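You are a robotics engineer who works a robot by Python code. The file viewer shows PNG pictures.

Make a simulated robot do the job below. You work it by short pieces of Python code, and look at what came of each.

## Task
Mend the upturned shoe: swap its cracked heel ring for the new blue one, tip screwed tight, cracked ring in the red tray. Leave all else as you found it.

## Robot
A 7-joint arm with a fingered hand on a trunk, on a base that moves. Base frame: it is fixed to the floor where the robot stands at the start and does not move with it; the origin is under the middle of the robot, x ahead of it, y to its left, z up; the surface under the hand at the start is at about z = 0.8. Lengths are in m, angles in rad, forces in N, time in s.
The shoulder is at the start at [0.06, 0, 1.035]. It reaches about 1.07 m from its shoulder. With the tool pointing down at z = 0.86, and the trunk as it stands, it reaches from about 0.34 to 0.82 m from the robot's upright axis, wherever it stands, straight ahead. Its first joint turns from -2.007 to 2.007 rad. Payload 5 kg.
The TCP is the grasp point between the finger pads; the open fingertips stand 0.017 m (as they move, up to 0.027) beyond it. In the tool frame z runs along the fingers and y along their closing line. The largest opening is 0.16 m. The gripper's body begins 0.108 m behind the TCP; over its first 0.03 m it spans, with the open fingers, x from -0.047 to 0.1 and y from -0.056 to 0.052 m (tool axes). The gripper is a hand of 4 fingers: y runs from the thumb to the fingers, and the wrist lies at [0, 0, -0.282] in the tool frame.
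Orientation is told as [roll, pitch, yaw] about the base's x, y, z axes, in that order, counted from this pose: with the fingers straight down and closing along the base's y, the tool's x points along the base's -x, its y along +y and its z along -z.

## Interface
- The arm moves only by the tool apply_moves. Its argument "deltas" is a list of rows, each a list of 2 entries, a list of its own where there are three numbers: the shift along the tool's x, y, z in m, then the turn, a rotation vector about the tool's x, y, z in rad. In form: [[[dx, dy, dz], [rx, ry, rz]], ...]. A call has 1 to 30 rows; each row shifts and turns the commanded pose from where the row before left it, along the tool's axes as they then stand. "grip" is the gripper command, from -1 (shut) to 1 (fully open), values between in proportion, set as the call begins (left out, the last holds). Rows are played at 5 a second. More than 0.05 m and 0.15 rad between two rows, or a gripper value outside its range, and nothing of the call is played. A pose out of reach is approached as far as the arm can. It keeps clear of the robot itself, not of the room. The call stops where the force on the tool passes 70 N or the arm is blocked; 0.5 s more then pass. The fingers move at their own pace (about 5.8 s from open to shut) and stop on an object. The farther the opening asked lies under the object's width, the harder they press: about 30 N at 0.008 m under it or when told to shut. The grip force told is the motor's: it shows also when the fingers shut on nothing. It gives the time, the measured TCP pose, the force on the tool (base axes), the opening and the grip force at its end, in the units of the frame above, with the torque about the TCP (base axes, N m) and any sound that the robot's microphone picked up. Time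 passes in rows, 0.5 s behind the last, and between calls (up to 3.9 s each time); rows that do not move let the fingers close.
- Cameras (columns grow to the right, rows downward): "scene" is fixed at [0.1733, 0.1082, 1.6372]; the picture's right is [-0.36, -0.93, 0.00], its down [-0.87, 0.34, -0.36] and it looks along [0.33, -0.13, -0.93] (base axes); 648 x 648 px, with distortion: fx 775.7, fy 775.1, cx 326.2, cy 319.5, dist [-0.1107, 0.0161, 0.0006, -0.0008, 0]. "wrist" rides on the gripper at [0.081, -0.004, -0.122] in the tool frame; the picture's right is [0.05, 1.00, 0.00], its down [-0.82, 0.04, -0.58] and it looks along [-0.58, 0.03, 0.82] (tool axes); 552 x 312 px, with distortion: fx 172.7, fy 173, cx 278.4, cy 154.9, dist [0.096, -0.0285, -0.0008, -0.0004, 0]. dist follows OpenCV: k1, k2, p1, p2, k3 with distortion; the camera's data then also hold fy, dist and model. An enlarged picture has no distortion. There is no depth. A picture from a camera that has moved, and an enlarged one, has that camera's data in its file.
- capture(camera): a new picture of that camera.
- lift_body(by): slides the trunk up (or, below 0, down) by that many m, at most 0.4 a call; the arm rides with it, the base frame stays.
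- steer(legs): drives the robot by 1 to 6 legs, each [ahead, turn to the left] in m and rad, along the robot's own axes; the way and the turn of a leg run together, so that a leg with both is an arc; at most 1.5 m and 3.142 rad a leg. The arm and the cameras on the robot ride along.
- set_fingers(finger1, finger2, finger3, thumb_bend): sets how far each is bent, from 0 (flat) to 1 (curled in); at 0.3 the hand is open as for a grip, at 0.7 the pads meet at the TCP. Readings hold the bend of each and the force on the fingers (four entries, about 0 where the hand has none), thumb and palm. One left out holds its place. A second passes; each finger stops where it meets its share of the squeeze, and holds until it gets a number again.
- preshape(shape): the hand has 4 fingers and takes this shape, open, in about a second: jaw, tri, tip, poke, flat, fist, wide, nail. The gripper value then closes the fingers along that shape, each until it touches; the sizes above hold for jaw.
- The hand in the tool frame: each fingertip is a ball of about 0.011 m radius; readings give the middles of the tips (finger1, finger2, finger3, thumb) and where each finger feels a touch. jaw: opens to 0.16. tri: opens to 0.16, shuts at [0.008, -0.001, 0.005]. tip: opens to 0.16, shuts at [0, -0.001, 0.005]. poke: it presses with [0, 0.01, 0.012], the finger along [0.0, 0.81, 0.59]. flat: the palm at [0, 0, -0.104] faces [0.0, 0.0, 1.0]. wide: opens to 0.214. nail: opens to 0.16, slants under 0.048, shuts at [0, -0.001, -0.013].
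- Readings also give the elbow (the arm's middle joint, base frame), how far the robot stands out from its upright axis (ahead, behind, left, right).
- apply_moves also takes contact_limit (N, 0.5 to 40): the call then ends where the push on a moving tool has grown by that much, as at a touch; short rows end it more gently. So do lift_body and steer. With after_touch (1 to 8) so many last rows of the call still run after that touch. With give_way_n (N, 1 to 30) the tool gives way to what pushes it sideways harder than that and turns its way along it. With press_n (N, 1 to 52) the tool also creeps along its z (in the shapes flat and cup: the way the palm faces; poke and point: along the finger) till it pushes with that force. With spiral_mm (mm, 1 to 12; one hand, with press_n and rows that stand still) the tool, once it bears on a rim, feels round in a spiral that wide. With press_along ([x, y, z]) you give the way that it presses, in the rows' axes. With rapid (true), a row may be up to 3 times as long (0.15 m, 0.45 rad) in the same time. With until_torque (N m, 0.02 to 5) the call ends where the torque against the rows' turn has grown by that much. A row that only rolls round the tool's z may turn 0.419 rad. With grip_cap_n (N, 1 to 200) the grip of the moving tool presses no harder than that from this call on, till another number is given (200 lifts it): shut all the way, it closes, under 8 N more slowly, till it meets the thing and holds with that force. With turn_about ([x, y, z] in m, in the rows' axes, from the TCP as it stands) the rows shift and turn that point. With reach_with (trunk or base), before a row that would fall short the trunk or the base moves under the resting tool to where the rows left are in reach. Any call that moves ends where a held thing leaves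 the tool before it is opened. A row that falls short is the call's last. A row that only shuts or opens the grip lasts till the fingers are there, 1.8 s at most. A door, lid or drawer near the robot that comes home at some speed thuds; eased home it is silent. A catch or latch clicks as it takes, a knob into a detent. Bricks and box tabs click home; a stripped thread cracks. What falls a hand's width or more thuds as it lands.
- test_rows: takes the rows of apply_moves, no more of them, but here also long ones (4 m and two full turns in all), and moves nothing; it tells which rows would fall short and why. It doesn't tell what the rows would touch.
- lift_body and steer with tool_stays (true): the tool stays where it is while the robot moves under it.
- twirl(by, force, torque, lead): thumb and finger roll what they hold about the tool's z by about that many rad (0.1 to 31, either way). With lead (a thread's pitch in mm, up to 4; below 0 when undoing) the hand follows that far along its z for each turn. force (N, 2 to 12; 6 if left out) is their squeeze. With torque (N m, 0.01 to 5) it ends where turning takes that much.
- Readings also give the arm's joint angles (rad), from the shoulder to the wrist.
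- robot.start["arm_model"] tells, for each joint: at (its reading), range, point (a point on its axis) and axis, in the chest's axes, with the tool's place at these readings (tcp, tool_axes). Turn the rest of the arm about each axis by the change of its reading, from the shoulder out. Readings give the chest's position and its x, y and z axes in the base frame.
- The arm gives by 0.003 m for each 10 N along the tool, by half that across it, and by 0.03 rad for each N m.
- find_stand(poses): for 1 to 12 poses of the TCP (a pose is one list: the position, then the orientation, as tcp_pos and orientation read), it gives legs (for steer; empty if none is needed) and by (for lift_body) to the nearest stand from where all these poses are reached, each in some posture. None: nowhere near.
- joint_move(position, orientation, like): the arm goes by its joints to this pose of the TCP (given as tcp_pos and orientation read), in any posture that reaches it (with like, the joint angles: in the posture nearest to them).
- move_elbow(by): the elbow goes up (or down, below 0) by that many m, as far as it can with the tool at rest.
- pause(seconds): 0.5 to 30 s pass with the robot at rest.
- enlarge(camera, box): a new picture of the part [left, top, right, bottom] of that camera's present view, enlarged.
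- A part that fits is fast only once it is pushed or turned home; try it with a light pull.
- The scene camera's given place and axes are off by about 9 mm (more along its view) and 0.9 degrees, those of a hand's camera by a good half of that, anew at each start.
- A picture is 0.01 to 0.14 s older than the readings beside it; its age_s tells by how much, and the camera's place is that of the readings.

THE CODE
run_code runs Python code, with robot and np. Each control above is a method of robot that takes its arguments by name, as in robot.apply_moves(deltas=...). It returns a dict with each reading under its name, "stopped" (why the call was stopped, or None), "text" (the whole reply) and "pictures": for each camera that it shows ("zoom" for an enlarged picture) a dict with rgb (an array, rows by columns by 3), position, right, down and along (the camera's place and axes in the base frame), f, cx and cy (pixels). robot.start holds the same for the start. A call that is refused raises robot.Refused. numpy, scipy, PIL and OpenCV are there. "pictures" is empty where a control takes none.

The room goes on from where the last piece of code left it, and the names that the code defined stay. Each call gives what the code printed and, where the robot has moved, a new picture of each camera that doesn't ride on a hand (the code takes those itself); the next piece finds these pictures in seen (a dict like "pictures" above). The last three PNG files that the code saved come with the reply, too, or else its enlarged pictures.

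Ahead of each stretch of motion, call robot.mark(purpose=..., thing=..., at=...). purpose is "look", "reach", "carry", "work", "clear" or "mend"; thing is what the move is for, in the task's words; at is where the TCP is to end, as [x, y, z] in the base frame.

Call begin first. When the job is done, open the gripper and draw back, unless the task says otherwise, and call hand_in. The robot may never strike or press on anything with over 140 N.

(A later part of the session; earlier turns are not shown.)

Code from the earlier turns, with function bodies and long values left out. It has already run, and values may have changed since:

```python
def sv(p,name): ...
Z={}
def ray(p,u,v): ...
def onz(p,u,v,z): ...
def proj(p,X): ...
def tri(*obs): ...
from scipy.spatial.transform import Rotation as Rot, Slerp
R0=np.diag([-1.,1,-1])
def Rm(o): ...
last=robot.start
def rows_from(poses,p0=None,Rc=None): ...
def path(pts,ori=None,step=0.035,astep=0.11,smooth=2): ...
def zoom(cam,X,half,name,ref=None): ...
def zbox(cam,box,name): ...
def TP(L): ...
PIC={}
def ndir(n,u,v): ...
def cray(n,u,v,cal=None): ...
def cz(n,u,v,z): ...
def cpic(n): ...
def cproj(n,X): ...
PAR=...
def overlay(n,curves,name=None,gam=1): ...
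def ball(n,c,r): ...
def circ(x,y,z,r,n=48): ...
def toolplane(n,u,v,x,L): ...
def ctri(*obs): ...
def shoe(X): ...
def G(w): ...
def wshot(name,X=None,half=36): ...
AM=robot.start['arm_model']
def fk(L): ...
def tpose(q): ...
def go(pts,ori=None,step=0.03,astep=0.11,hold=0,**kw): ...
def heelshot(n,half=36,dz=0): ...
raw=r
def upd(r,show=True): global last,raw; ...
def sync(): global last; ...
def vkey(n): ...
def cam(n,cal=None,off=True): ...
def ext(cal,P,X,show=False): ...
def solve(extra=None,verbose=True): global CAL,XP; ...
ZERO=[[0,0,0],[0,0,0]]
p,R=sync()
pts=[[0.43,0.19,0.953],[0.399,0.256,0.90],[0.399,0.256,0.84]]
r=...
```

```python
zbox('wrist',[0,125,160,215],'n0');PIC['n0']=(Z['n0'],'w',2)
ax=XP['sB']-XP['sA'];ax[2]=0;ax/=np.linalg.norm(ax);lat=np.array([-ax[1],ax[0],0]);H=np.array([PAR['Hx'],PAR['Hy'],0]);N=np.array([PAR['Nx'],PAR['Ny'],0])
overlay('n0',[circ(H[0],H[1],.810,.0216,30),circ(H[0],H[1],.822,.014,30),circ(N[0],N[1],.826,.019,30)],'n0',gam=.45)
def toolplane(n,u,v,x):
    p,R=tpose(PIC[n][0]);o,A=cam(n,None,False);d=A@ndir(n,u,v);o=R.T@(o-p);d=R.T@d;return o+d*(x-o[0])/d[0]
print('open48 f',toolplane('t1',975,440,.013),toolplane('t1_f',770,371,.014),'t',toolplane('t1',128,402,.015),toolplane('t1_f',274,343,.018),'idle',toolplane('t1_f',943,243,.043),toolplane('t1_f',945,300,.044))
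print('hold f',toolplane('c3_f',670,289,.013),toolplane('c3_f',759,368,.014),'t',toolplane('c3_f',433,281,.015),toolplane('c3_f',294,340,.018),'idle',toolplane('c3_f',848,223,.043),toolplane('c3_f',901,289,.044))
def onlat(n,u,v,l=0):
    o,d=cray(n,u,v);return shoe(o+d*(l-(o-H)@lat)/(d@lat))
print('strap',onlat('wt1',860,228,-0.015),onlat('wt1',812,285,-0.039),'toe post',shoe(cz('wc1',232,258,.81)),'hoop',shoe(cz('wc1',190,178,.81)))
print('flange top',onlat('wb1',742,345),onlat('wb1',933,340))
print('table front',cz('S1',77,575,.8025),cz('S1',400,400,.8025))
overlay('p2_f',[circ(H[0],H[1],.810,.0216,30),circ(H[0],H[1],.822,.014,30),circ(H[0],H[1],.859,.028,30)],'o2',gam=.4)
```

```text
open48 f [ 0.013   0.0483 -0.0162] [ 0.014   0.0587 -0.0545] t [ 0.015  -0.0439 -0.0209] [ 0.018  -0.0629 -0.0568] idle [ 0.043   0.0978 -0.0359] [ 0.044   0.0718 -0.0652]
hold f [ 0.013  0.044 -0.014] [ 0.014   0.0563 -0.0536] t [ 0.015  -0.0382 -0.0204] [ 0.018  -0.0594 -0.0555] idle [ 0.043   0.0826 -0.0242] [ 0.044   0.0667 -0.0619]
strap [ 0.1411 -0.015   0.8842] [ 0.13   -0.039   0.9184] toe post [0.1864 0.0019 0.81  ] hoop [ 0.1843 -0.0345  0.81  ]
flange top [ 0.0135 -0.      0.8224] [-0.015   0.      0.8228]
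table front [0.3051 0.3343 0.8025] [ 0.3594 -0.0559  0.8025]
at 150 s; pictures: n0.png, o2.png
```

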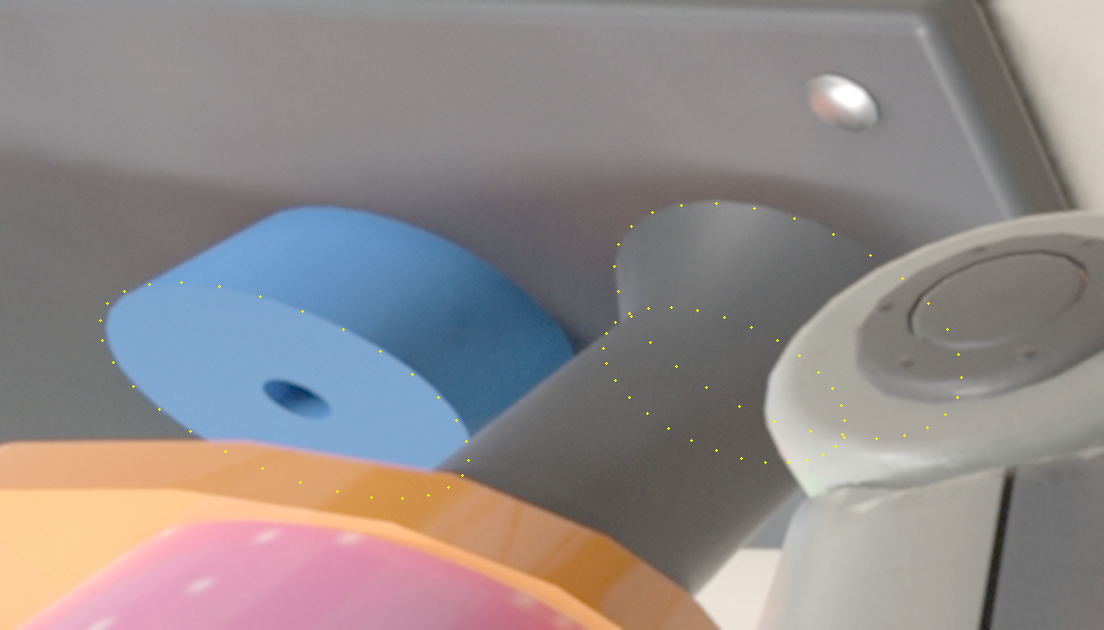

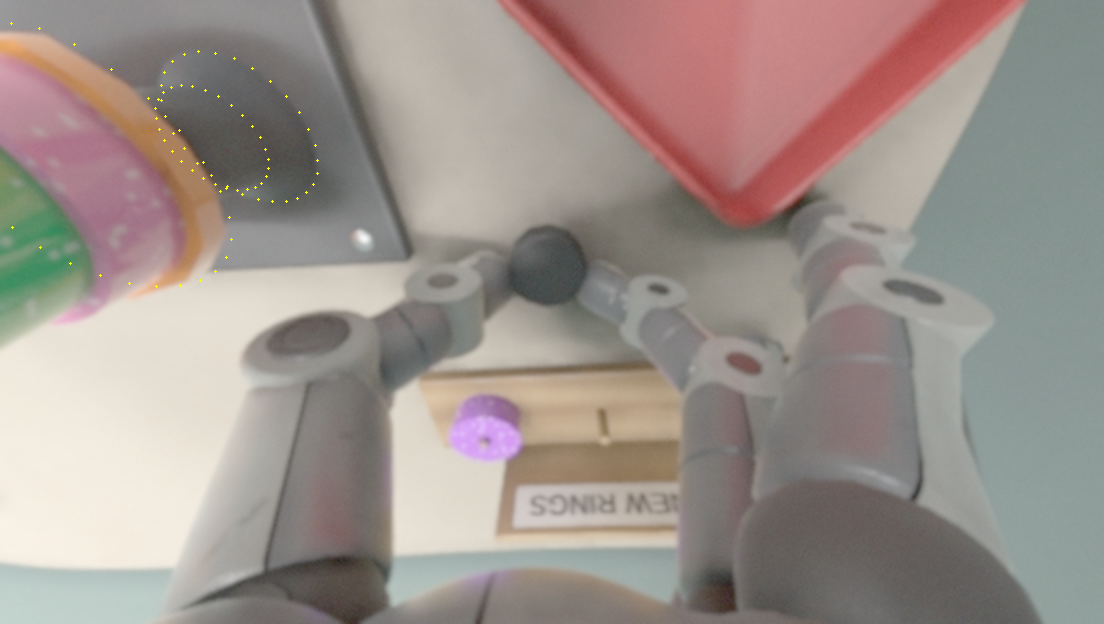

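```python
from scipy.spatial import cKDTree
def W_(a,l,z): return H+a*ax+l*lat+np.array([0,0,z])
pa=[-.028,-.024,-.014,0,.0255,.0346,.0442,.0546,.0664,.0791,.0907,.1022,.1137,.1286,.1432,.17,.19,.21]
pw=[0,.014,.024,.027,.0265,.026,.0235,.023,.0242,.0262,.0294,.0326,.0364,.0391,.0413,.04,.032,.01]
pz=[.865,.865,.865,.865,.865,.866,.869,.8785,.894,.907,.917,.922,.925,.925,.925,.925,.925,.925]
sole=[]
for a in np.arange(-.028,.21,.001):
    w=np.interp(a,pa,pw);z=np.interp(a,pa,pz)
    for l in np.linspace(-w,w,25):
        for dz in (0,-.0035,-.007): sole.append(W_(a,l,z+dz))
def cyl(a,l,r0,r1,z0,z1): return [W_(a+r*np.cos(t),l+r*np.sin(t),z) for r,z in zip(np.linspace(r0,r1,20),np.linspace(z0,z1,20)) for t in np.linspace(0,6.283,48)]
strap=[W_(a,.041*np.cos(t),.919-.04*np.sin(t)) for a in np.linspace(.128,.18,15) for t in np.linspace(0,np.pi,40)]
tr=np.array([[0.4802,0.2794],[0.4051,0.1713],[0.3162,0.2286],[0.392,0.3399]])
OB=dict(sole=sole,post=cyl(0,0,.0145,.0145,.82,.86)+cyl(0,0,.022,.014,.811,.823),heel=cyl(0,0,.024,.024,.865,.881)+cyl(0,0,.0215,.0215,.881,.897)+cyl(0,0,.0215,.003,.897,.897),stud=cyl(0,0,.003,.003,.897,.923),
  toe=strap+cyl(.186,0,.014,.014,.81,.92)+cyl(.186,0,.022,.014,.811,.823)+cyl(.184,-.036,.003,.003,.81,.93),
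  plate=[W_(a,l,.81) for a in np.arange(-.038,.207,.002) for l in np.arange(-.049,.05,.002)],
  tray=[np.r_[q,.826] for i in range(4) for q in np.linspace(tr[i],tr[(i+1)%4],60)])
OB={k:np.array(v) for k,v in OB.items()};KD={k:cKDTree(v) for k,v in OB.items()}
def chain(x,pts,rs):
    S=[]
    for (p,q),(r0,r1) in zip(zip(pts[:-1],pts[1:]),zip(rs[:-1],rs[1:])):
        for t in np.linspace(0,1,8): S.append([x,p[0]+t*(q[0]-p[0]),p[1]+t*(q[1]-p[1]),r0+t*(r1-r0)])
    return np.array(S)
def hand(w,sq=False):
    e=(w-.0477)/2
    f=chain(0,[(.0336+e,.0056),(.0483+.68*e,-.0155),(.0587+.3*e,-.0545),(.042,-.112)],[.011,.013,.015,.014])
    t=chain(0,[(-.037-e,.0043),(-.0439-.75*e,-.021),(-.063-.35*e,-.0565),(-.04,-.112)],[.013,.015,.018,.017])
    ip=[(.104,.0),(.085,-.026),(.068,-.062),(.042,-.112)] if sq else [(.123,-.0135),(.098,-.036),(.072,-.065),(.042,-.112)]
    return dict(f=f,t=t,i1=chain(.03,ip,[.011,.013,.015,.014]),i3=chain(-.03,ip,[.011,.013,.015,.014]))
BOX=dict(palm=([-.05,-.056,-.28],[.05,.056,-.104]),cam=([.05,-.025,-.15],[.1,.02,-.108]))
def clear(p,R,w,sq=False):
    out={}
    for k,S in hand(w,sq).items():
        X=p+S[:,:3]@R.T
        for o,kd in KD.items(): out[k,o]=float(np.min(kd.query(X)[0]-S[:,3]))
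        out[k,'table']=float(np.min(X[:,2]-S[:,3])-.8025)
    for k,(lo,hi) in BOX.items():
        for o,X in OB.items():
            Y=(X-p)@R;out[k,o]=float(np.min(np.linalg.norm(np.maximum(0,np.maximum(lo-Y,Y-hi)),axis=1)))
        out[k,'table']=float(p[2]+np.sum(np.minimum(R[2]*lo,R[2]*hi))-.8025)
    return out
def worst(c,n=5,skip=(('f','plate'),('t','plate'),('f','table'),('t','table'))): return [(k[0]+'-'+k[1],round(v*1000,1)) for k,v in sorted(c.items(),key=lambda t:t[1]) if k not in skip][:n]
Y0=np.arctan2(lat[1],lat[0])
def gpose(phi,th,back=0.0,z=.8232):
    o=[0,-th,Y0+phi];R=Rm(o);h=np.array([np.cos(Y0+phi),np.sin(Y0+phi),0])
    return N+[0,0,z]-back*h-R@np.array([0,0,.005]),R,o
for phi in (20,28,35,42):
    for th in (28,34,40,46):
        p,R,o=gpose(np.radians(phi),np.radians(th));print(phi,th,worst(clear(p,R,.047)),'| sq i1',round(clear(p,R,.036,True)['i1','table']*1000,1),round(clear(p,R,.036,True)['i1','plate']*1000,1))
```

```text
20 28 [('t-sole', -15.5), ('t-toe', -10.7), ('f-sole', -5.8), ('f-post', -3.2), ('i3-heel', -2.7)] | sq i1 0.0 3.3
20 34 [('t-toe', -10.9), ('t-sole', -9.5), ('f-post', -3.2), ('f-sole', -2.2), ('palm-sole', 0.0)] | sq i1 -2.9 1.8
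20 40 [('t-toe', -9.4), ('f-post', -3.2), ('palm-sole', 0.0), ('t-sole', 0.9), ('f-sole', 1.0)] | sq i1 -5.8 0.7
20 46 [('t-toe', -3.9), ('f-post', -3.2), ('palm-sole', 0.0), ('i1-table', 1.0), ('palm-toe', 1.4)] | sq i1 -8.4 -0.1
28 28 [('t-sole', -15.4), ('t-toe', -10.8), ('f-sole', -1.0), ('palm-sole', 0.0), ('palm-toe', 0.0)] | sq i1 0.0 14.8
28 34 [('t-sole', -14.6), ('t-toe', -12.4), ('palm-sole', 0.0), ('palm-toe', 0.0), ('f-post', 0.1)] | sq i1 -2.9 13.5
28 40 [('t-toe', -14.8), ('t-sole', -6.0), ('palm-sole', 0.0), ('palm-toe', 0.0), ('f-post', 0.0)] | sq i1 -5.8 12.3
28 46 [('t-toe', -11.0), ('palm-sole', 0.0), ('palm-toe', 0.0), ('f-post', 0.0), ('i1-table', 1.0)] | sq i1 -8.4 11.2
35 28 [('t-sole', -15.3), ('t-toe', -9.5), ('palm-sole', 0.0), ('palm-toe', 0.0), ('f-sole', 3.0)] | sq i1 0.0 23.7
35 34 [('t-sole', -15.5), ('t-toe', -12.7), ('palm-sole', 0.0), ('palm-toe', 0.0), ('f-post', 3.1)] | sq i1 -2.9 22.6
35 40 [('t-toe', -15.4), ('t-sole', -11.8), ('palm-sole', 0.0), ('palm-toe', 0.0), ('f-post', 3.1)] | sq i1 -5.8 21.4
35 46 [('t-toe', -16.7), ('t-sole', -2.0), ('palm-sole', 0.0), ('palm-toe', 0.0), ('i1-table', 1.0)] | sq i1 -8.4 20.3
42 28 [('t-sole', -15.6), ('t-toe', -7.7), ('palm-sole', 0.0), ('palm-toe', 0.0), ('f-post', 6.4)] | sq i1 0.0 30.9
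42 34 [('t-sole', -15.6), ('t-toe', -12.2), ('palm-sole', 0.0), ('palm-toe', 0.0), ('f-post', 6.4)] | sq i1 -2.9 29.8
42 40 [('t-toe', -14.1), ('t-sole', -11.8), ('palm-sole', 0.0), ('palm-toe', 0.0), ('i1-table', 4.6)] | sq i1 -5.8 28.8
42 46 [('t-toe', -15.3), ('t-sole', -3.4), ('palm-sole', 0.0), ('palm-toe', 0.0), ('i1-table', 1.0)] | sq i1 -8.4 27.7
at 150 s; pictures: none, as the robot has not moved
```

```python
res=[]
for back in (.008,.011,.014,.017):
    w=2*np.sqrt(.031**2-back**2)-.024+.007
    for th in (20,26,32,38,44):
        best=None
        for phi in (-10,-5,0,5,10,15):
            p,R,o=gpose(np.radians(phi),np.radians(th),back);wc=worst(clear(p,R,w),4)
            if best is None or wc[0][1]>best[1][0][1]: best=(phi,wc)
        print('back',back,'w',round(w,4),'th',th,best)
print('straddle')
for phi in (-120,-105,-90,-75,-60,-45,60,75,90,105,120):
    best=None
    for th in (-30,-20,-10,0,10,20,30):
        p,R,o=gpose(np.radians(phi),np.radians(th));wc=worst(clear(p,R,.047),4)
        if best is None or wc[0][1]>best[1][0][1]: best=(th,wc)
    print(phi,best)
print('upright pinch once drawn out')
for l in (-.035,-.043,-.06,-.07):
    for th in (0,10):
        p,R,o=gpose(0,np.radians(th),-l);print(l,th,worst(clear(p,R,.047),4))
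```

```text
back 0.008 w 0.0429 th 20 (0, [('f-sole', -13.0), ('i3-heel', -12.8), ('f-heel', -12.7), ('f-post', -11.2)])
back 0.008 w 0.0429 th 26 (10, [('t-sole', -7.8), ('f-sole', -7.5), ('t-toe', -7.0), ('i3-heel', -6.6)])
back 0.008 w 0.0429 th 32 (10, [('t-toe', -3.8), ('f-sole', -3.7), ('f-post', -1.0), ('i3-heel', -0.8)])
back 0.008 w 0.0429 th 38 (10, [('f-post', -1.0), ('f-sole', -0.1), ('t-toe', 1.2), ('i1-tray', 4.2)])
back 0.008 w 0.0429 th 44 (15, [('f-post', 1.0), ('i1-table', 2.2), ('t-toe', 2.6), ('palm-sole', 3.9)])
back 0.011 w 0.041 th 20 (5, [('f-sole', -12.4), ('i3-heel', -12.2), ('t-sole', -10.3), ('f-heel', -7.4)])
back 0.011 w 0.041 th 26 (10, [('t-toe', -6.1), ('t-sole', -5.1), ('f-sole', -4.6), ('i3-heel', -4.5)])
back 0.011 w 0.041 th 32 (10, [('t-toe', -2.4), ('f-sole', -1.3), ('f-post', 1.3), ('i3-heel', 1.7)])
back 0.011 w 0.041 th 38 (10, [('f-post', 1.3), ('f-sole', 2.0), ('t-toe', 3.1), ('i1-table', 5.8)])
back 0.011 w 0.041 th 44 (15, [('i1-table', 2.2), ('f-post', 3.4), ('t-toe', 4.4), ('palm-sole', 5.8)])
back 0.014 w 0.0383 th 20 (5, [('i3-heel', -10.9), ('f-sole', -9.5), ('t-sole', -8.0), ('f-heel', -4.6)])
back 0.014 w 0.0383 th 26 (10, [('t-toe', -4.9), ('t-sole', -2.9), ('f-sole', -2.3), ('i3-heel', -2.2)])
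back 0.014 w 0.0383 th 32 (10, [('t-toe', -0.8), ('f-sole', 1.0), ('f-post', 3.9), ('i3-heel', 4.3)])
back 0.014 w 0.0383 th 38 (10, [('f-post', 3.8), ('f-sole', 4.2), ('t-toe', 4.9), ('i1-table', 5.8)])
back 0.014 w 0.0383 th 44 (10, [('i1-table', 2.2), ('f-post', 3.8), ('f-sole', 7.5), ('i1-tray', 9.6)])
back 0.017 w 0.0348 th 20 (5, [('i3-heel', -9.1), ('f-sole', -6.6), ('t-sole', -5.5), ('t-toe', -2.4)])
back 0.017 w 0.0348 th 26 (10, [('t-toe', -3.6), ('t-sole', -0.7), ('f-sole', 0.1), ('i3-heel', 0.1)])
back 0.017 w 0.0348 th 32 (10, [('t-toe', 1.1), ('f-sole', 3.4), ('f-post', 6.6), ('palm-sole', 6.7)])
back 0.017 w 0.0348 th 38 (10, [('i1-table', 5.8), ('f-post', 6.6), ('f-sole', 6.6), ('t-toe', 6.9)])
back 0.017 w 0.0348 th 44 (5, [('i1-table', 2.2), ('i1-tray', 2.8), ('f-post', 4.4), ('f-sole', 6.7)])
straddle
-120 (10, [('t-sole', -3.5), ('i3-sole', -2.1), ('palm-stud', 2.3), ('t-heel', 4.3)])
-105 (10, [('palm-stud', 1.5), ('t-sole', 2.9), ('i3-sole', 10.0), ('cam-stud', 15.8)])
-90 (0, [('palm-stud', 9.2), ('palm-sole', 9.9), ('t-sole', 10.2), ('i3-sole', 10.4)])
-75 (0, [('palm-sole', 7.2), ('palm-stud', 9.2), ('f-sole', 10.3), ('t-sole', 10.5)])
-60 (0, [('t-sole', 0.6), ('f-sole', 4.3), ('i1-heel', 6.2), ('palm-sole', 7.2)])
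-45 (10, [('f-sole', -8.2), ('i1-heel', -7.9), ('f-heel', -7.1), ('i1-stud', -1.4)])
60 (-10, [('i3-heel', 0.8), ('f-sole', 2.0), ('palm-stud', 2.3), ('i3-stud', 3.2)])
75 (0, [('palm-sole', 7.2), ('palm-stud', 9.2), ('t-sole', 10.1), ('f-sole', 10.8)])
90 (0, [('palm-stud', 9.2), ('t-sole', 9.8), ('palm-sole', 9.9), ('i1-sole', 10.7)])
105 (-10, [('palm-stud', 1.5), ('t-sole', 2.5), ('i1-sole', 10.4), ('t-heel', 15.5)])
120 (-10, [('t-sole', -3.9), ('i1-sole', -1.8), ('palm-stud', 2.4), ('t-heel', 3.9)])
upright pinch once drawn out
-0.035 0 [('t-sole', -14.5), ('i3-heel', -13.5), ('i3-stud', -11.5), ('f-sole', -5.6)]
-0.035 10 [('i3-heel', -9.7), ('t-sole', 0.6), ('f-sole', 0.6), ('i1-tray', 2.7)]
-0.043 0 [('i3-heel', -12.5), ('t-sole', -7.2), ('i3-stud', -3.9), ('t-toe', 1.3)]
-0.043 10 [('i3-heel', -3.8), ('i1-tray', 6.5), ('i3-sole', 7.0), ('t-sole', 7.8)]
-0.06 0 [('i3-heel', -1.9), ('palm-sole', 8.4), ('i3-sole', 8.5), ('i3-tray', 8.7)]
-0.06 10 [('i3-heel', 10.8), ('i3-tray', 11.6), ('palm-sole', 14.0), ('i1-tray', 16.1)]
-0.07 0 [('i3-tray', 5.3), ('i3-heel', 7.1), ('palm-sole', 8.4), ('i3-sole', 14.2)]
-0.07 10 [('i3-tray', 9.7), ('palm-sole', 15.7), ('i3-heel', 20.0), ('i1-tray', 22.1)]
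at 150 s; pictures: none, as the robot has not moved
```

```python
def gpose(phi,th,back=0.0,z=.8232,roll=0.0,side=0.0):
    yw=Y0+phi;h=np.array([np.cos(yw),np.sin(yw),0]);s=np.array([-h[1],h[0],0])
    R=Rot.from_rotvec(h*roll).as_matrix()@Rm([0,-th,yw]);o=Rot.from_matrix(R@R0.T).as_euler('xyz')
    return N+[0,0,z]-back*h+side*s-R@np.array([0,0,.005]),R,o
for back in (.010,.0115):
  for th in (40,42,44):
    for phi in (12,14,16):
        w=2*np.sqrt(.031**2-back**2)-.024+.006
        p,R,o=gpose(np.radians(phi),np.radians(th),back,roll=0.025);print(back,th,phi,round(w,4),worst(clear(p,R,w),5),round(clear(p,R,.033,True)['i1','table']*1000,1))
p,R,o=gpose(np.radians(14),np.radians(42),.011,roll=.025)
ps=p+H-N
poses=[list(p)+list(o),list(p-0.065*lat+[0,0,.01])+list(o),list(p-0.065*lat+[0,0.03,.12])+list(o),list(ps+[0,0,.125])+list(o),list(ps+[0,0,.087])+list(o),[.507,.212,.82,0,0,0],[.4624,.1106,.93,0,0,0]]
r=robot.find_stand(poses=[[float(x) for x in q] for q in poses]);print(r['text'])
```

```text
0.01 40 12 0.0407 [('f-post', 2.0), ('f-sole', 2.6), ('t-toe', 2.9), ('palm-sole', 3.7), ('i1-table', 7.7)] -3.1
0.01 40 14 0.0407 [('t-toe', 1.0), ('palm-sole', 2.0), ('f-post', 2.9), ('f-sole', 3.8), ('palm-toe', 6.5)] -3.1
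0.01 40 16 0.0407 [('t-toe', -1.0), ('palm-sole', 0.1), ('f-post', 3.8), ('palm-toe', 4.0), ('f-sole', 5.0)] -3.1
0.01 42 12 0.0407 [('f-post', 2.0), ('f-sole', 3.7), ('palm-sole', 4.9), ('t-toe', 5.1), ('i1-table', 6.5)] -4.1
0.01 42 14 0.0407 [('f-post', 2.9), ('palm-sole', 3.1), ('t-toe', 3.3), ('f-sole', 4.9), ('i1-table', 6.5)] -4.1
0.01 42 16 0.0407 [('palm-sole', 1.2), ('t-toe', 1.4), ('f-post', 3.8), ('palm-toe', 4.6), ('f-sole', 5.9)] -4.1
0.01 44 12 0.0407 [('f-post', 2.0), ('f-sole', 4.8), ('i1-table', 5.2), ('palm-sole', 6.3), ('t-toe', 7.4)] -4.9
0.01 44 14 0.0407 [('f-post', 2.9), ('palm-sole', 4.4), ('i1-table', 5.2), ('t-toe', 5.5), ('f-sole', 5.9)] -4.9
0.01 44 16 0.0407 [('palm-sole', 2.4), ('t-toe', 3.6), ('f-post', 3.8), ('i1-table', 5.2), ('palm-toe', 5.4)] -4.9
0.0115 40 12 0.0396 [('f-post', 3.3), ('f-sole', 3.8), ('t-toe', 3.8), ('palm-sole', 4.6), ('i1-table', 7.7)] -3.1
0.0115 40 14 0.0396 [('t-toe', 1.9), ('palm-sole', 2.9), ('f-post', 4.1), ('f-sole', 5.0), ('palm-toe', 7.1)] -3.1
0.0115 40 16 0.0396 [('t-toe', -0.1), ('palm-sole', 1.1), ('palm-toe', 4.6), ('f-post', 5.0), ('f-sole', 6.0)] -3.1
0.0115 42 12 0.0396 [('f-post', 3.3), ('f-sole', 4.9), ('palm-sole', 5.9), ('t-toe', 6.1), ('i1-table', 6.5)] -4.1
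0.0115 42 14 0.0396 [('palm-sole', 4.0), ('f-post', 4.1), ('t-toe', 4.1), ('f-sole', 5.9), ('i1-table', 6.5)] -4.1
0.0115 42 16 0.0396 [('palm-sole', 2.2), ('t-toe', 2.3), ('f-post', 5.0), ('palm-toe', 5.3), ('i1-table', 6.5)] -4.1
0.0115 44 12 0.0396 [('f-post', 3.3), ('i1-table', 5.2), ('f-sole', 5.9), ('palm-sole', 7.3), ('t-toe', 8.3)] -4.9
0.0115 44 14 0.0396 [('f-post', 4.1), ('i1-table', 5.2), ('palm-sole', 5.4), ('t-toe', 6.4), ('f-sole', 6.8)] -4.9
0.0115 44 16 0.0396 [('palm-sole', 3.4), ('t-toe', 4.6), ('f-post', 5.0), ('i1-table', 5.2), ('palm-toe', 6.2)] -4.9
legs: [[-0.075, 0.0]]
by: -0.2
at 150 s; pictures: scene
```

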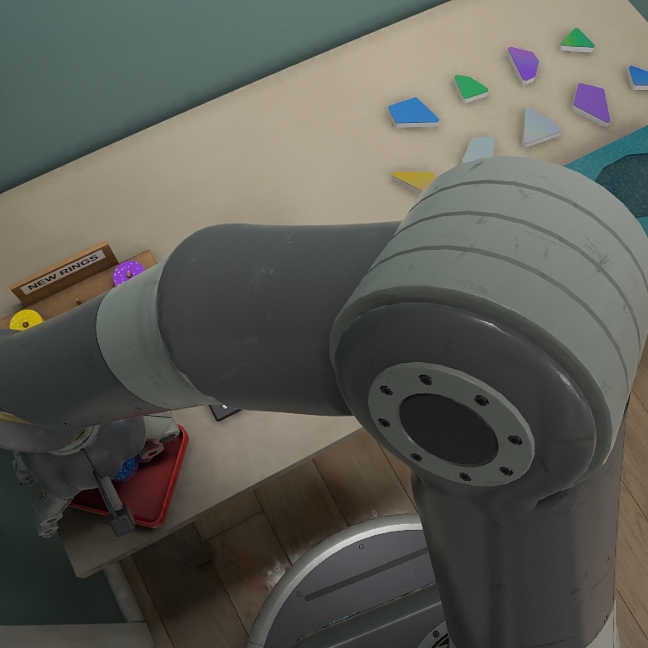

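```python
def check(rows,w,sq=False,skip=(('f','plate'),('t','plate'),('f','table'),('t','table'))):
    p=np.array(last['tcp_pos'],float);R=Rm(last['orientation']);m={}
    for d,a in rows:
        p=p+R@np.array(d);R=R@Rot.from_rotvec(a).as_matrix()
        for k,v in clear(p,R,w,sq).items(): m[k]=min(m.get(k,9),v)
    return worst(m,6,skip)
robot.mark(purpose='clear',thing='cracked ring',at=[0.398,0.25,0.87])
upd(robot.apply_moves(deltas=[ZERO]*2+[[[0,0,-0.001],[0,0,0]]]*2,grip=G(0.047)))
sync();pts=[[0.399,0.254,0.865],[0.385,0.20,0.885],[0.378,0.06,0.895]];ori=[0,-0.12,0.36]
rows=path(pts,ori,0.03);c=check(rows,.047);t=robot.test_rows(deltas=rows)['text'];print(c,t)
if t.startswith('every') and c[0][1]>2:
    robot.mark(purpose='reach',thing='new blue ring',at=[0.455,0.054,0.827])
    go(pts,ori)
    r=upd(robot.steer(legs=[[-0.19,0]],tool_stays=True));print(r['text'])
    wshot('n1',[0.465,0.08,0.84],70)
```

```text
{'stopped': None, 'time_s': 151.7, 'tcp_pos': [0.3998, 0.2555, 0.8235], 'orientation': [0.002, 0.0, 0.099], 'contact_force': [1.0, -0.3, 1.1], 'mean force': None, 'moment': [0.03, 0.01, -0.01], 'gripper_width': 0.0484, 'grasp_force': 0.1, 'finger forces': [0.0, 0.0, 0.0, 0.1, 0.1, 0.0]}
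[('t-tray', 16.8), ('f-tray', 21.1), ('t-heel', 33.4), ('t-sole', 33.9), ('t-toe', 38.7), ('i1-table', 40.2)] every row is in reach
fingertips at the last pose, as now bent (base frame): [[0.309, 0.154, 0.897], [0.367, 0.091, 0.889], [0.363, 0.18, 0.907], [0.391, 0.026, 0.891]]
{'stopped': None, 'time_s': 154.2, 'tcp_pos': [0.378, 0.0599, 0.8935], 'orientation': [0.0, -0.125, 0.361], 'contact_force': [0.0, 0.3, 0.2], 'mean force': None, 'moment': [0.02, 0.0, 0.03], 'gripper_width': 0.0466, 'grasp_force': 0.1, 'finger forces': [0.0, 0.0, 0.1, 0.0, 0.0, 0.0]}
pose [0.3777 0.0598 0.8942] [ 0.0007 -0.1245  0.3617]
{'stopped': None, 'time_s': 158.7, 'tcp_pos': [0.379, 0.0593, 0.8947], 'orientation': [-0.003, -0.124, 0.357], 'contact_force': [0.5, 0.6, -0.6], 'mean force': None, 'moment': [-0.01, 0.05, 0.02], 'gripper_width': 0.0465, 'grasp_force': 0.0, 'finger forces': [0.0, 0.0, 0.0, 0.0, 0.0, 0.0]}
time_s: 158.7
tcp_pos: [0.379, 0.0593, 0.8947]
orientation: [-0.003, -0.124, 0.357]
contact_force: [0.5, 0.6, -0.6]
moment: [-0.01, 0.05, 0.02]
gripper_width: 0.0465
grasp_force: 0.0
shape: tip
bend: [0.01, 0.58, 0.01, 0.59]
finger forces: [0.0, 0.0, 0.0, 0.0, 0.0, 0.0]
fingertips: [[0.0304, 0.1255, -0.0149], [-0.0001, 0.0329, 0.006], [-0.03, 0.125, -0.0148], [-0.0001, -0.0358, 0.0045]]
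joint angles: [0.499, 0.368, 0.703, 1.97, -0.545, 0.911, -1.812]
elbow: [0.0333, -0.0588, 1.3868]
trunk travel left (down, up): [-0.645, 0.345]
robot x, y, heading: [-0.1872, 0.0042, -0.002]
stands out: [0.607, 0.302, 0.345, 0.345]
chest position: [-0.188, -0.0002, 1.0362]
chest axes: [[1.0, -0.0015, -0.0003], [0.0015, 1.0, 0.0], [0.0003, 0.0, 1.0]]
at 159 s; pictures: scene, wfull.png, n1.png
```

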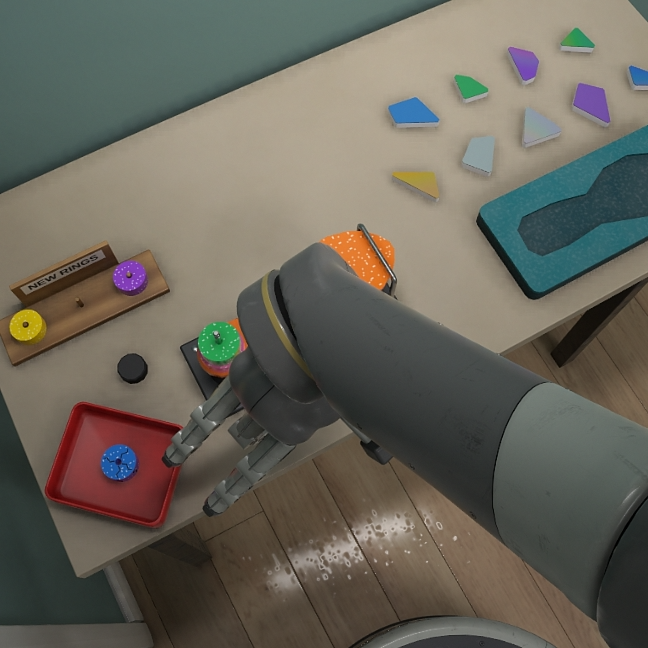

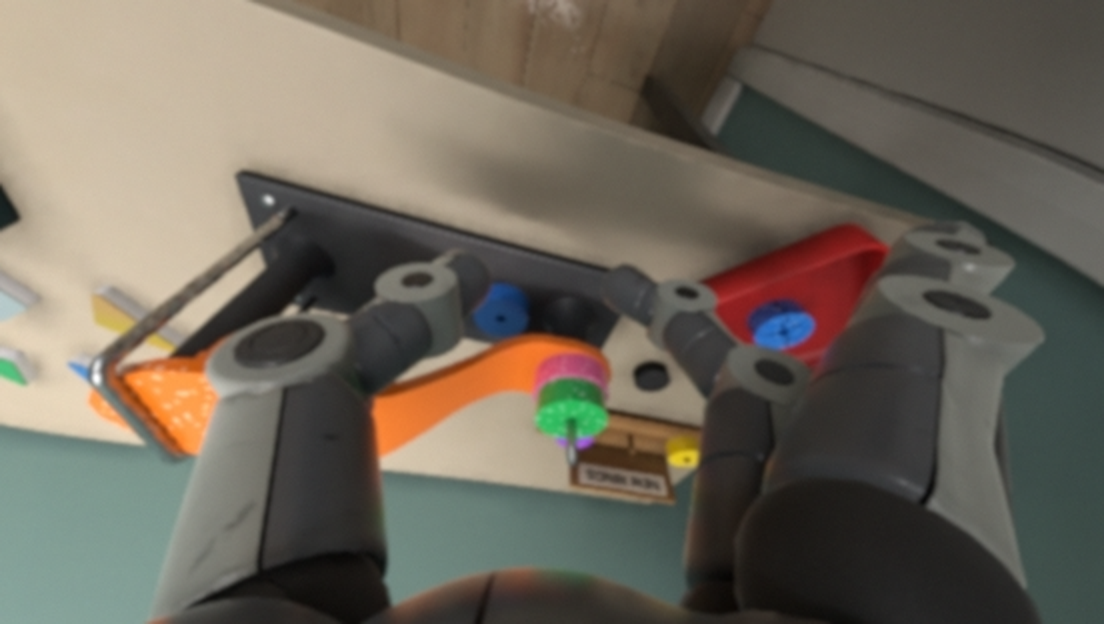

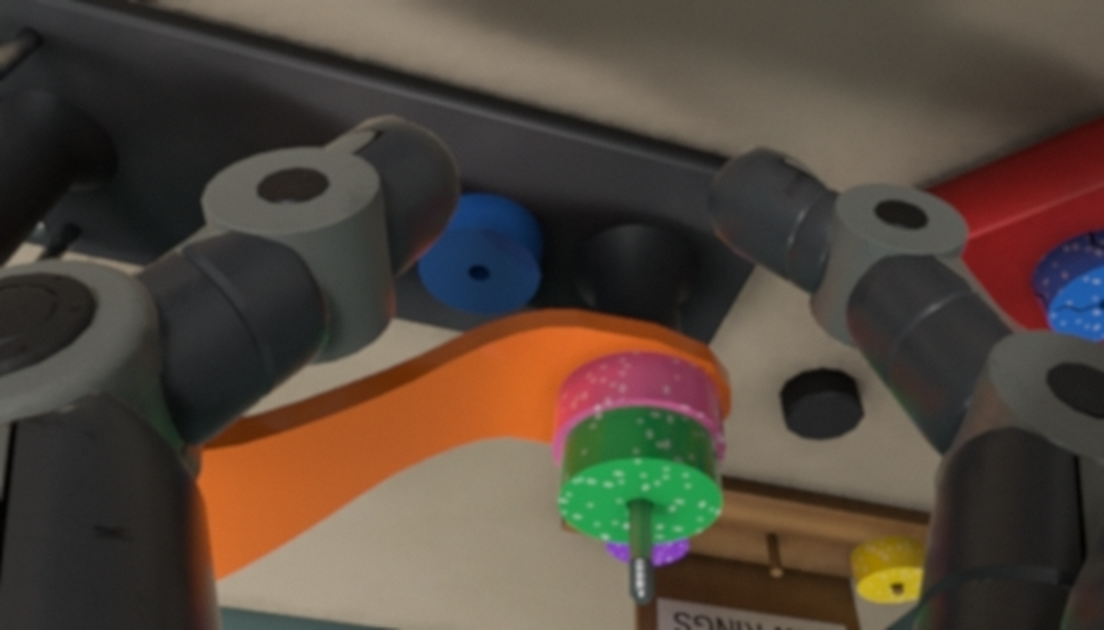

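```python
def fk(L):
    q=np.array(L['joint angles'])-np.array(AM['at']);p=np.array(AM['tcp']);R=np.array(AM['tool_axes']).T
    for i in range(6,-1,-1):
        a=np.array(AM['axis'][i]);a=a/np.linalg.norm(a);Q=Rot.from_rotvec(a*q[i]).as_matrix();c=np.array(AM['point'][i]);p=c+Q@(p-c);R=Q@R
    C=np.array(L['chest axes']).T
    return C@p+np.array(L['chest position']),Rot.from_matrix(C@R@R0.T).as_euler('xyz')
print(fk(raw),tpose(PIC['n1'][0])[0]);sync()
print('ring',cz('n1',479,272,.8261),'N',N,'green',cz('n1',640,503,.8971),'H',H)
r=robot.enlarge(camera='scene',box=[78,314,186,422]);PIC['k1']=(r['pictures']['zoom'],'s',1)
PHI,TH,BACK,ROLL=np.radians(14),np.radians(43),.011,.025
pg,Rg,og=gpose(PHI,TH,BACK,roll=ROLL)
pre=pg-0.028*lat+[0,0,0.007]
rows=path([pre],og,0.02,0.07);c=check(rows,.047);t=robot.test_rows(deltas=rows)['text'];print(pre,c,t)
if t.startswith('every') and c[0][1]>5 and np.linalg.norm(cz('n1',479,272,.8261)[:2]-N[:2])<.004:
    go([pre],og,0.02,0.07,grip=G(0.042))
    wshot('n2',N+[0,0,.83],60)
    overlay('n2',[circ(H[0],H[1],.810,.0216,30),circ(H[0],H[1],.822,.014,30),circ(N[0],N[1],.8261,.0188,30)],'n2',gam=.6)
```

```text
(array([0.3808, 0.0585, 0.8947]), array([-0.0042, -0.1259,  0.3611])) [0.3784 0.0584 0.8943]
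ring [0.4673 0.057  0.8261] N [0.4686 0.0589 0.    ] green [0.4603 0.1082 0.8971] H [0.4624 0.1106 0.    ]
[0.4274 0.0502 0.8339] [('i1-table', 12.8), ('t-toe', 15.1), ('t-sole', 18.0), ('f-sole', 21.9), ('f-post', 24.6), ('palm-sole', 29.1)] every row is in reach
fingertips at the last pose, as now bent (base frame): [[0.352, 0.156, 0.827], [0.419, 0.084, 0.83], [0.393, 0.17, 0.868], [0.442, 0.018, 0.83]]
{'stopped': None, 'time_s': 161.5, 'tcp_pos': [0.4267, 0.0524, 0.8327], 'orientation': [0.036, -0.746, 0.34], 'contact_force': [-0.6, 0.5, -0.5], 'mean force': None, 'moment': [-0.02, 0.0, 0.0], 'gripper_width': 0.0416, 'grasp_force': 0.1, 'finger forces': [0.0, 0.0, 0.0, 0.0, 0.1, 0.0]}
pose [0.4264 0.0511 0.8339] [ 0.0386 -0.7454  0.3387]
at 161 s; pictures: scene, wfull.png, n2.png
```

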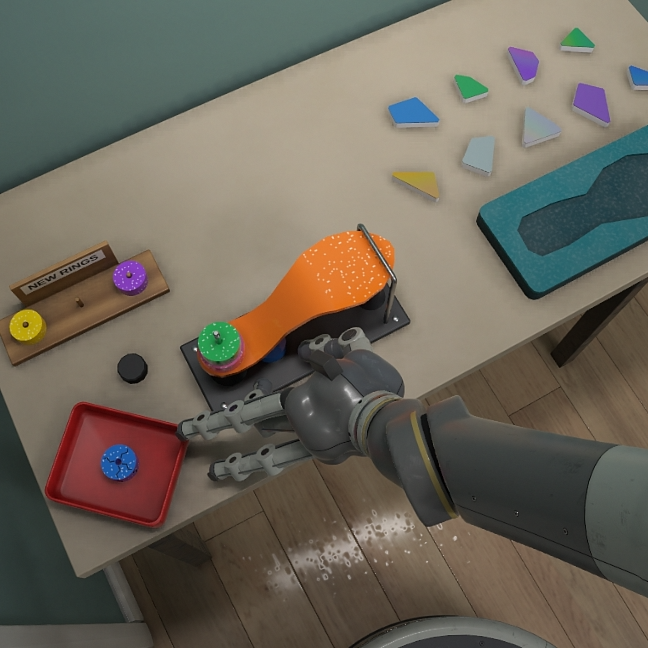

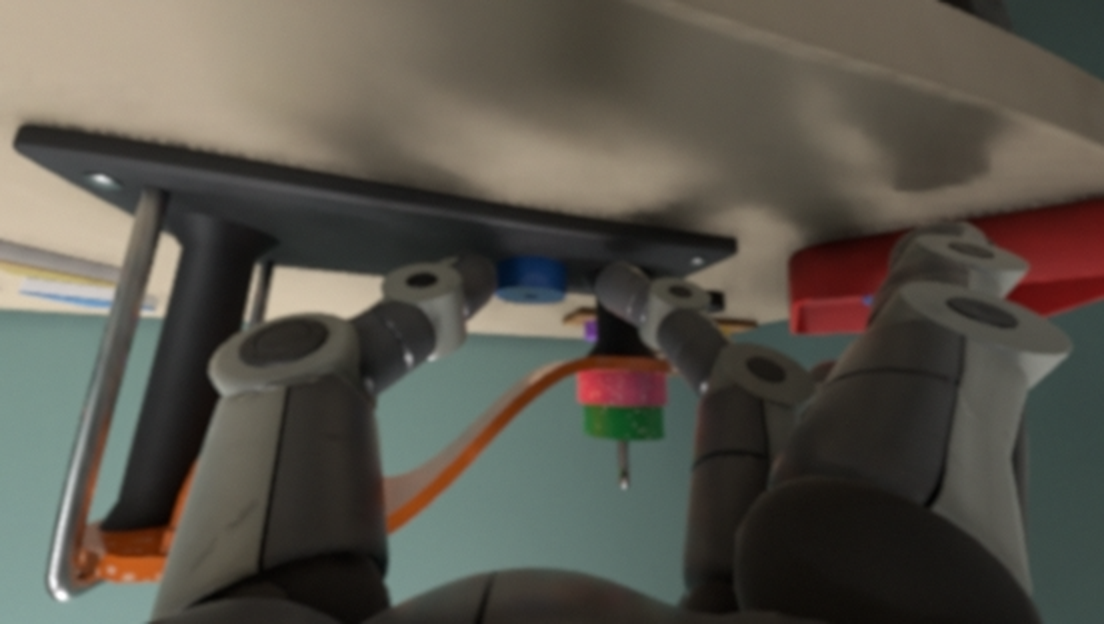

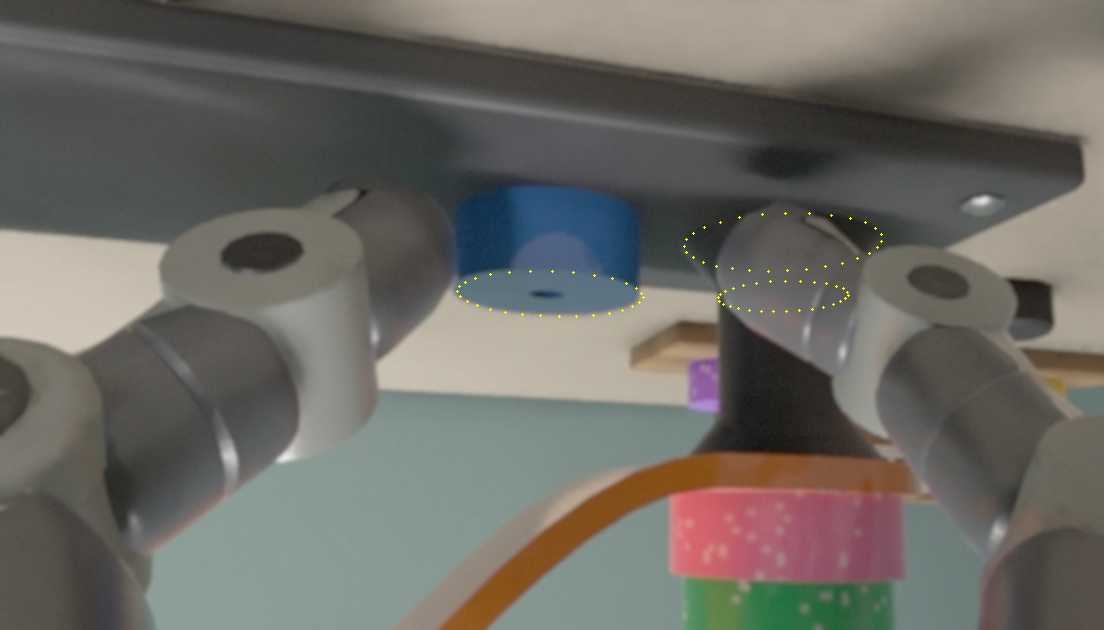

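```python
sync();pg,Rg,og=gpose(PHI,TH,.0105,roll=0.02,side=-0.0004)
pts=[pg+[0,0,.003]-0.004*lat,pg+[0,0,-0.0005]]
print(check(path(pts,og,0.004),.0416))
r=go(pts,og,0.004,contact_limit=2.0)
print('target',pg)
p,R=sync();print('tips',[p+R@np.array(t) for t in raw['fingertips']])
wshot('n3',N+[0,0,.825],50)
overlay('n3',[circ(N[0],N[1],.8261,.0188,30)],'n3',gam=.6)
```

```text
[('f-post', 2.8), ('palm-sole', 3.9), ('t-toe', 4.7), ('i1-table', 4.7), ('f-sole', 6.2), ('palm-toe', 7.6)]
{'stopped': "stopped in row 9: the force on the tool changed by as much as was asked; the commanded pose now lies on the row's line, as far along as the tool got", 'time_s': 163.8, 'tcp_pos': [0.45, 0.0519, 0.8297], 'orientation': [0.028, -0.754, 0.348], 'contact_force': [0.9, 0.3, 0.4], 'mean force': None, 'moment': [-0.01, 0.01, 0.03], 'gripper_width': 0.0417, 'grasp_force': 0.0, 'finger forces': [0.1, 0.1, 0.0, 0.1, 0.5, 0.0]}
pose [0.4501 0.0515 0.83  ] [ 0.0284 -0.7521  0.3451]
['touch: [-, -, -, [0.008, -0.0385, 0.0184]]']
target [0.4558 0.0534 0.8269]
tips [array([0.375 , 0.1573, 0.8227]), array([0.4428, 0.0833, 0.8258]), array([0.4167, 0.1718, 0.8639]), array([0.4652, 0.0206, 0.827 ])]
at 164 s; pictures: scene, wfull.png, n3.png
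```

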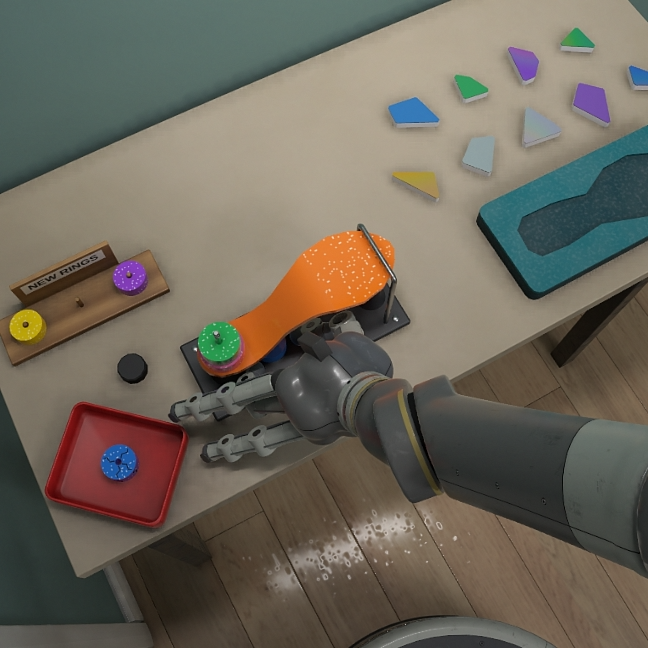

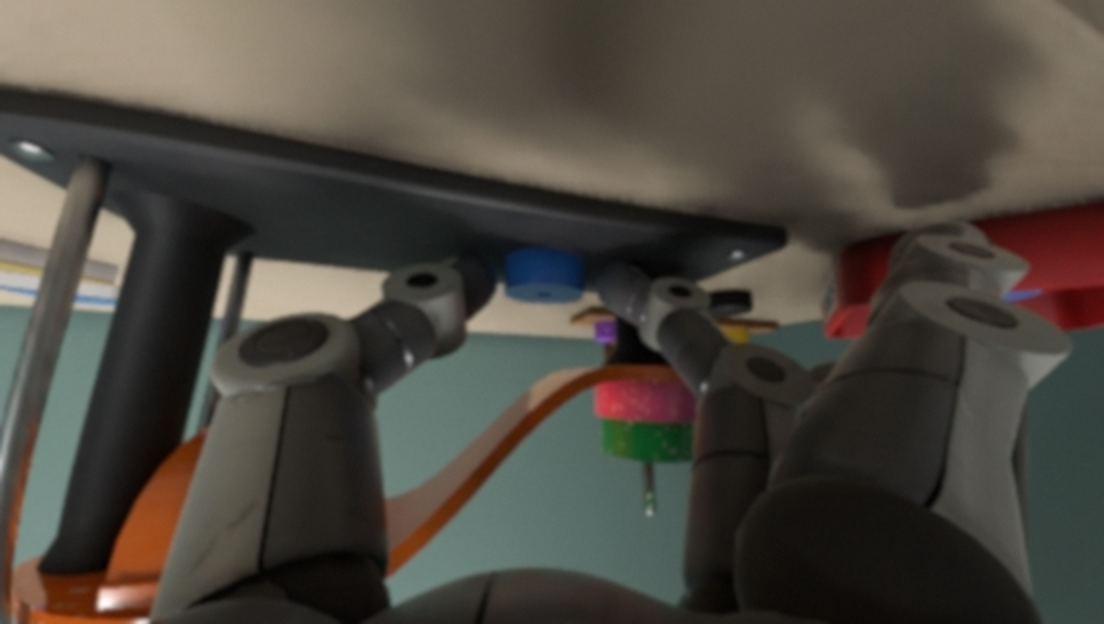

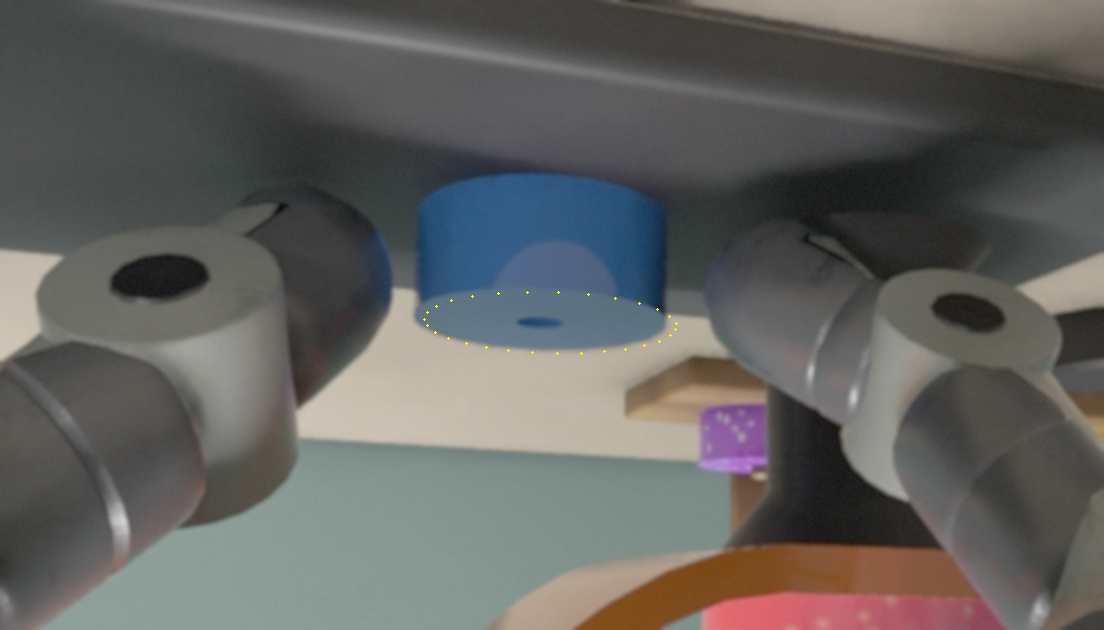

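```python
def tray_(n,u,v):
    p,R=tpose(PIC[n][0]);o,A=cam(n,None,False);d=A@ndir(n,u,v);return R.T@(o-p),R.T@d
def by_width(n,a,b,r):
    o,d1=tray_(n,*a);_,d2=tray_(n,*b);m=d1+d2;m/=np.linalg.norm(m);return o+m*r/np.sin(np.arccos(d1@d2)/2)
ct=by_width('n3',(415,315),(666,325),.0189);p,R=sync()
hh=np.array([np.cos(Y0+PHI),np.sin(Y0+PHI),0]);ss=np.array([-hh[1],hh[0],0])
rel=R@(ct-np.array([0,-0.0003,.005]));print(ct,p+R@ct,'ahead',rel@hh,'side',rel@ss,'up',rel[2])
d=(rel@hh-.0105)*hh+(rel@ss)*ss+[0,0,0.0003];print(d,worst(clear(p+d,R,.0416)))
if np.linalg.norm(d)<.009:
    r=go([p+d],None,0.003,contact_limit=5,grip=G(0.038))
    wshot('n4',N+[0,0,.825],50);overlay('n4',[],'n4',gam=.6)
```

```text
[-0.0135 -0.0013  0.0192] [0.4719 0.0585 0.8252] ahead 0.019509290066244387 side -0.0010298791347396568 up -0.0011475699090265049
[0.0088 0.0023 0.0003] [('t-toe', 0.1), ('f-sole', 1.3), ('f-post', 3.2), ('palm-sole', 4.6), ('palm-toe', 7.9)]
at 164 s; pictures: none, as the robot has not moved
```

```python
d=.007*hh-0.0007*ss+[0,0,0.0001];print(worst(clear(p+d,R,.0416)))
r=go([p+d],None,0.003,contact_limit=5)
wshot('n4',N+[0,0,.825],50);overlay('n4',[],'n4',gam=.6)
if r['stopped'] is None:
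    robot.mark(purpose='reach',thing='new blue ring',at=[float(x) for x in last['tcp_pos']])
    r=upd(robot.apply_moves(deltas=[ZERO]*6,grip=G(0.026),grip_cap_n=5));print(r.get('touch'),r['fingertips']);sync()
    wshot('n5',N+[0,0,.825],50);overlay('n5',[],'n5',gam=.6)
```

```text
[('t-toe', 1.4), ('f-sole', 2.8), ('f-post', 4.5), ('palm-sole', 5.9), ('i1-table', 8.5)]
{'stopped': None, 'time_s': 164.9, 'tcp_pos': [0.4576, 0.0538, 0.8289], 'orientation': [0.028, -0.754, 0.348], 'contact_force': [-0.6, 0.5, 0.1], 'mean force': None, 'moment': [0.03, -0.01, 0.0], 'gripper_width': 0.0417, 'grasp_force': 0.1, 'finger forces': [0.0, 0.1, 0.0, 0.1, 0.6, 0.1]}
pose [0.4576 0.054  0.8297] [ 0.0278 -0.7534  0.3478]
['touch: [-, -, -, [0.0078, -0.038, 0.0185]]']
{'stopped': None, 'time_s': 166.6, 'tcp_pos': [0.4576, 0.0537, 0.8289], 'orientation': [0.03, -0.754, 0.346], 'contact_force': [0.2, 0.0, -0.5], 'mean force': [0.04, 0.03, 0.34], 'moment': [0.0, 0.0, 0.03], 'gripper_width': 0.0303, 'grasp_force': 3.4, 'finger forces': [0.1, 3.0, 0.1, 0.1, 3.4, 0.0]}
[None, [-0.0021, 0.0169, 0.0078], None, [-0.001, -0.0189, 0.007]] [[0.0303, 0.1094, -0.0035], [0.0001, 0.0247, 0.0076], [-0.03, 0.109, -0.0026], [-0.0003, -0.028, 0.0045]]
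at 167 s; pictures: scene, n4.png, wfull.png, n5.png
```

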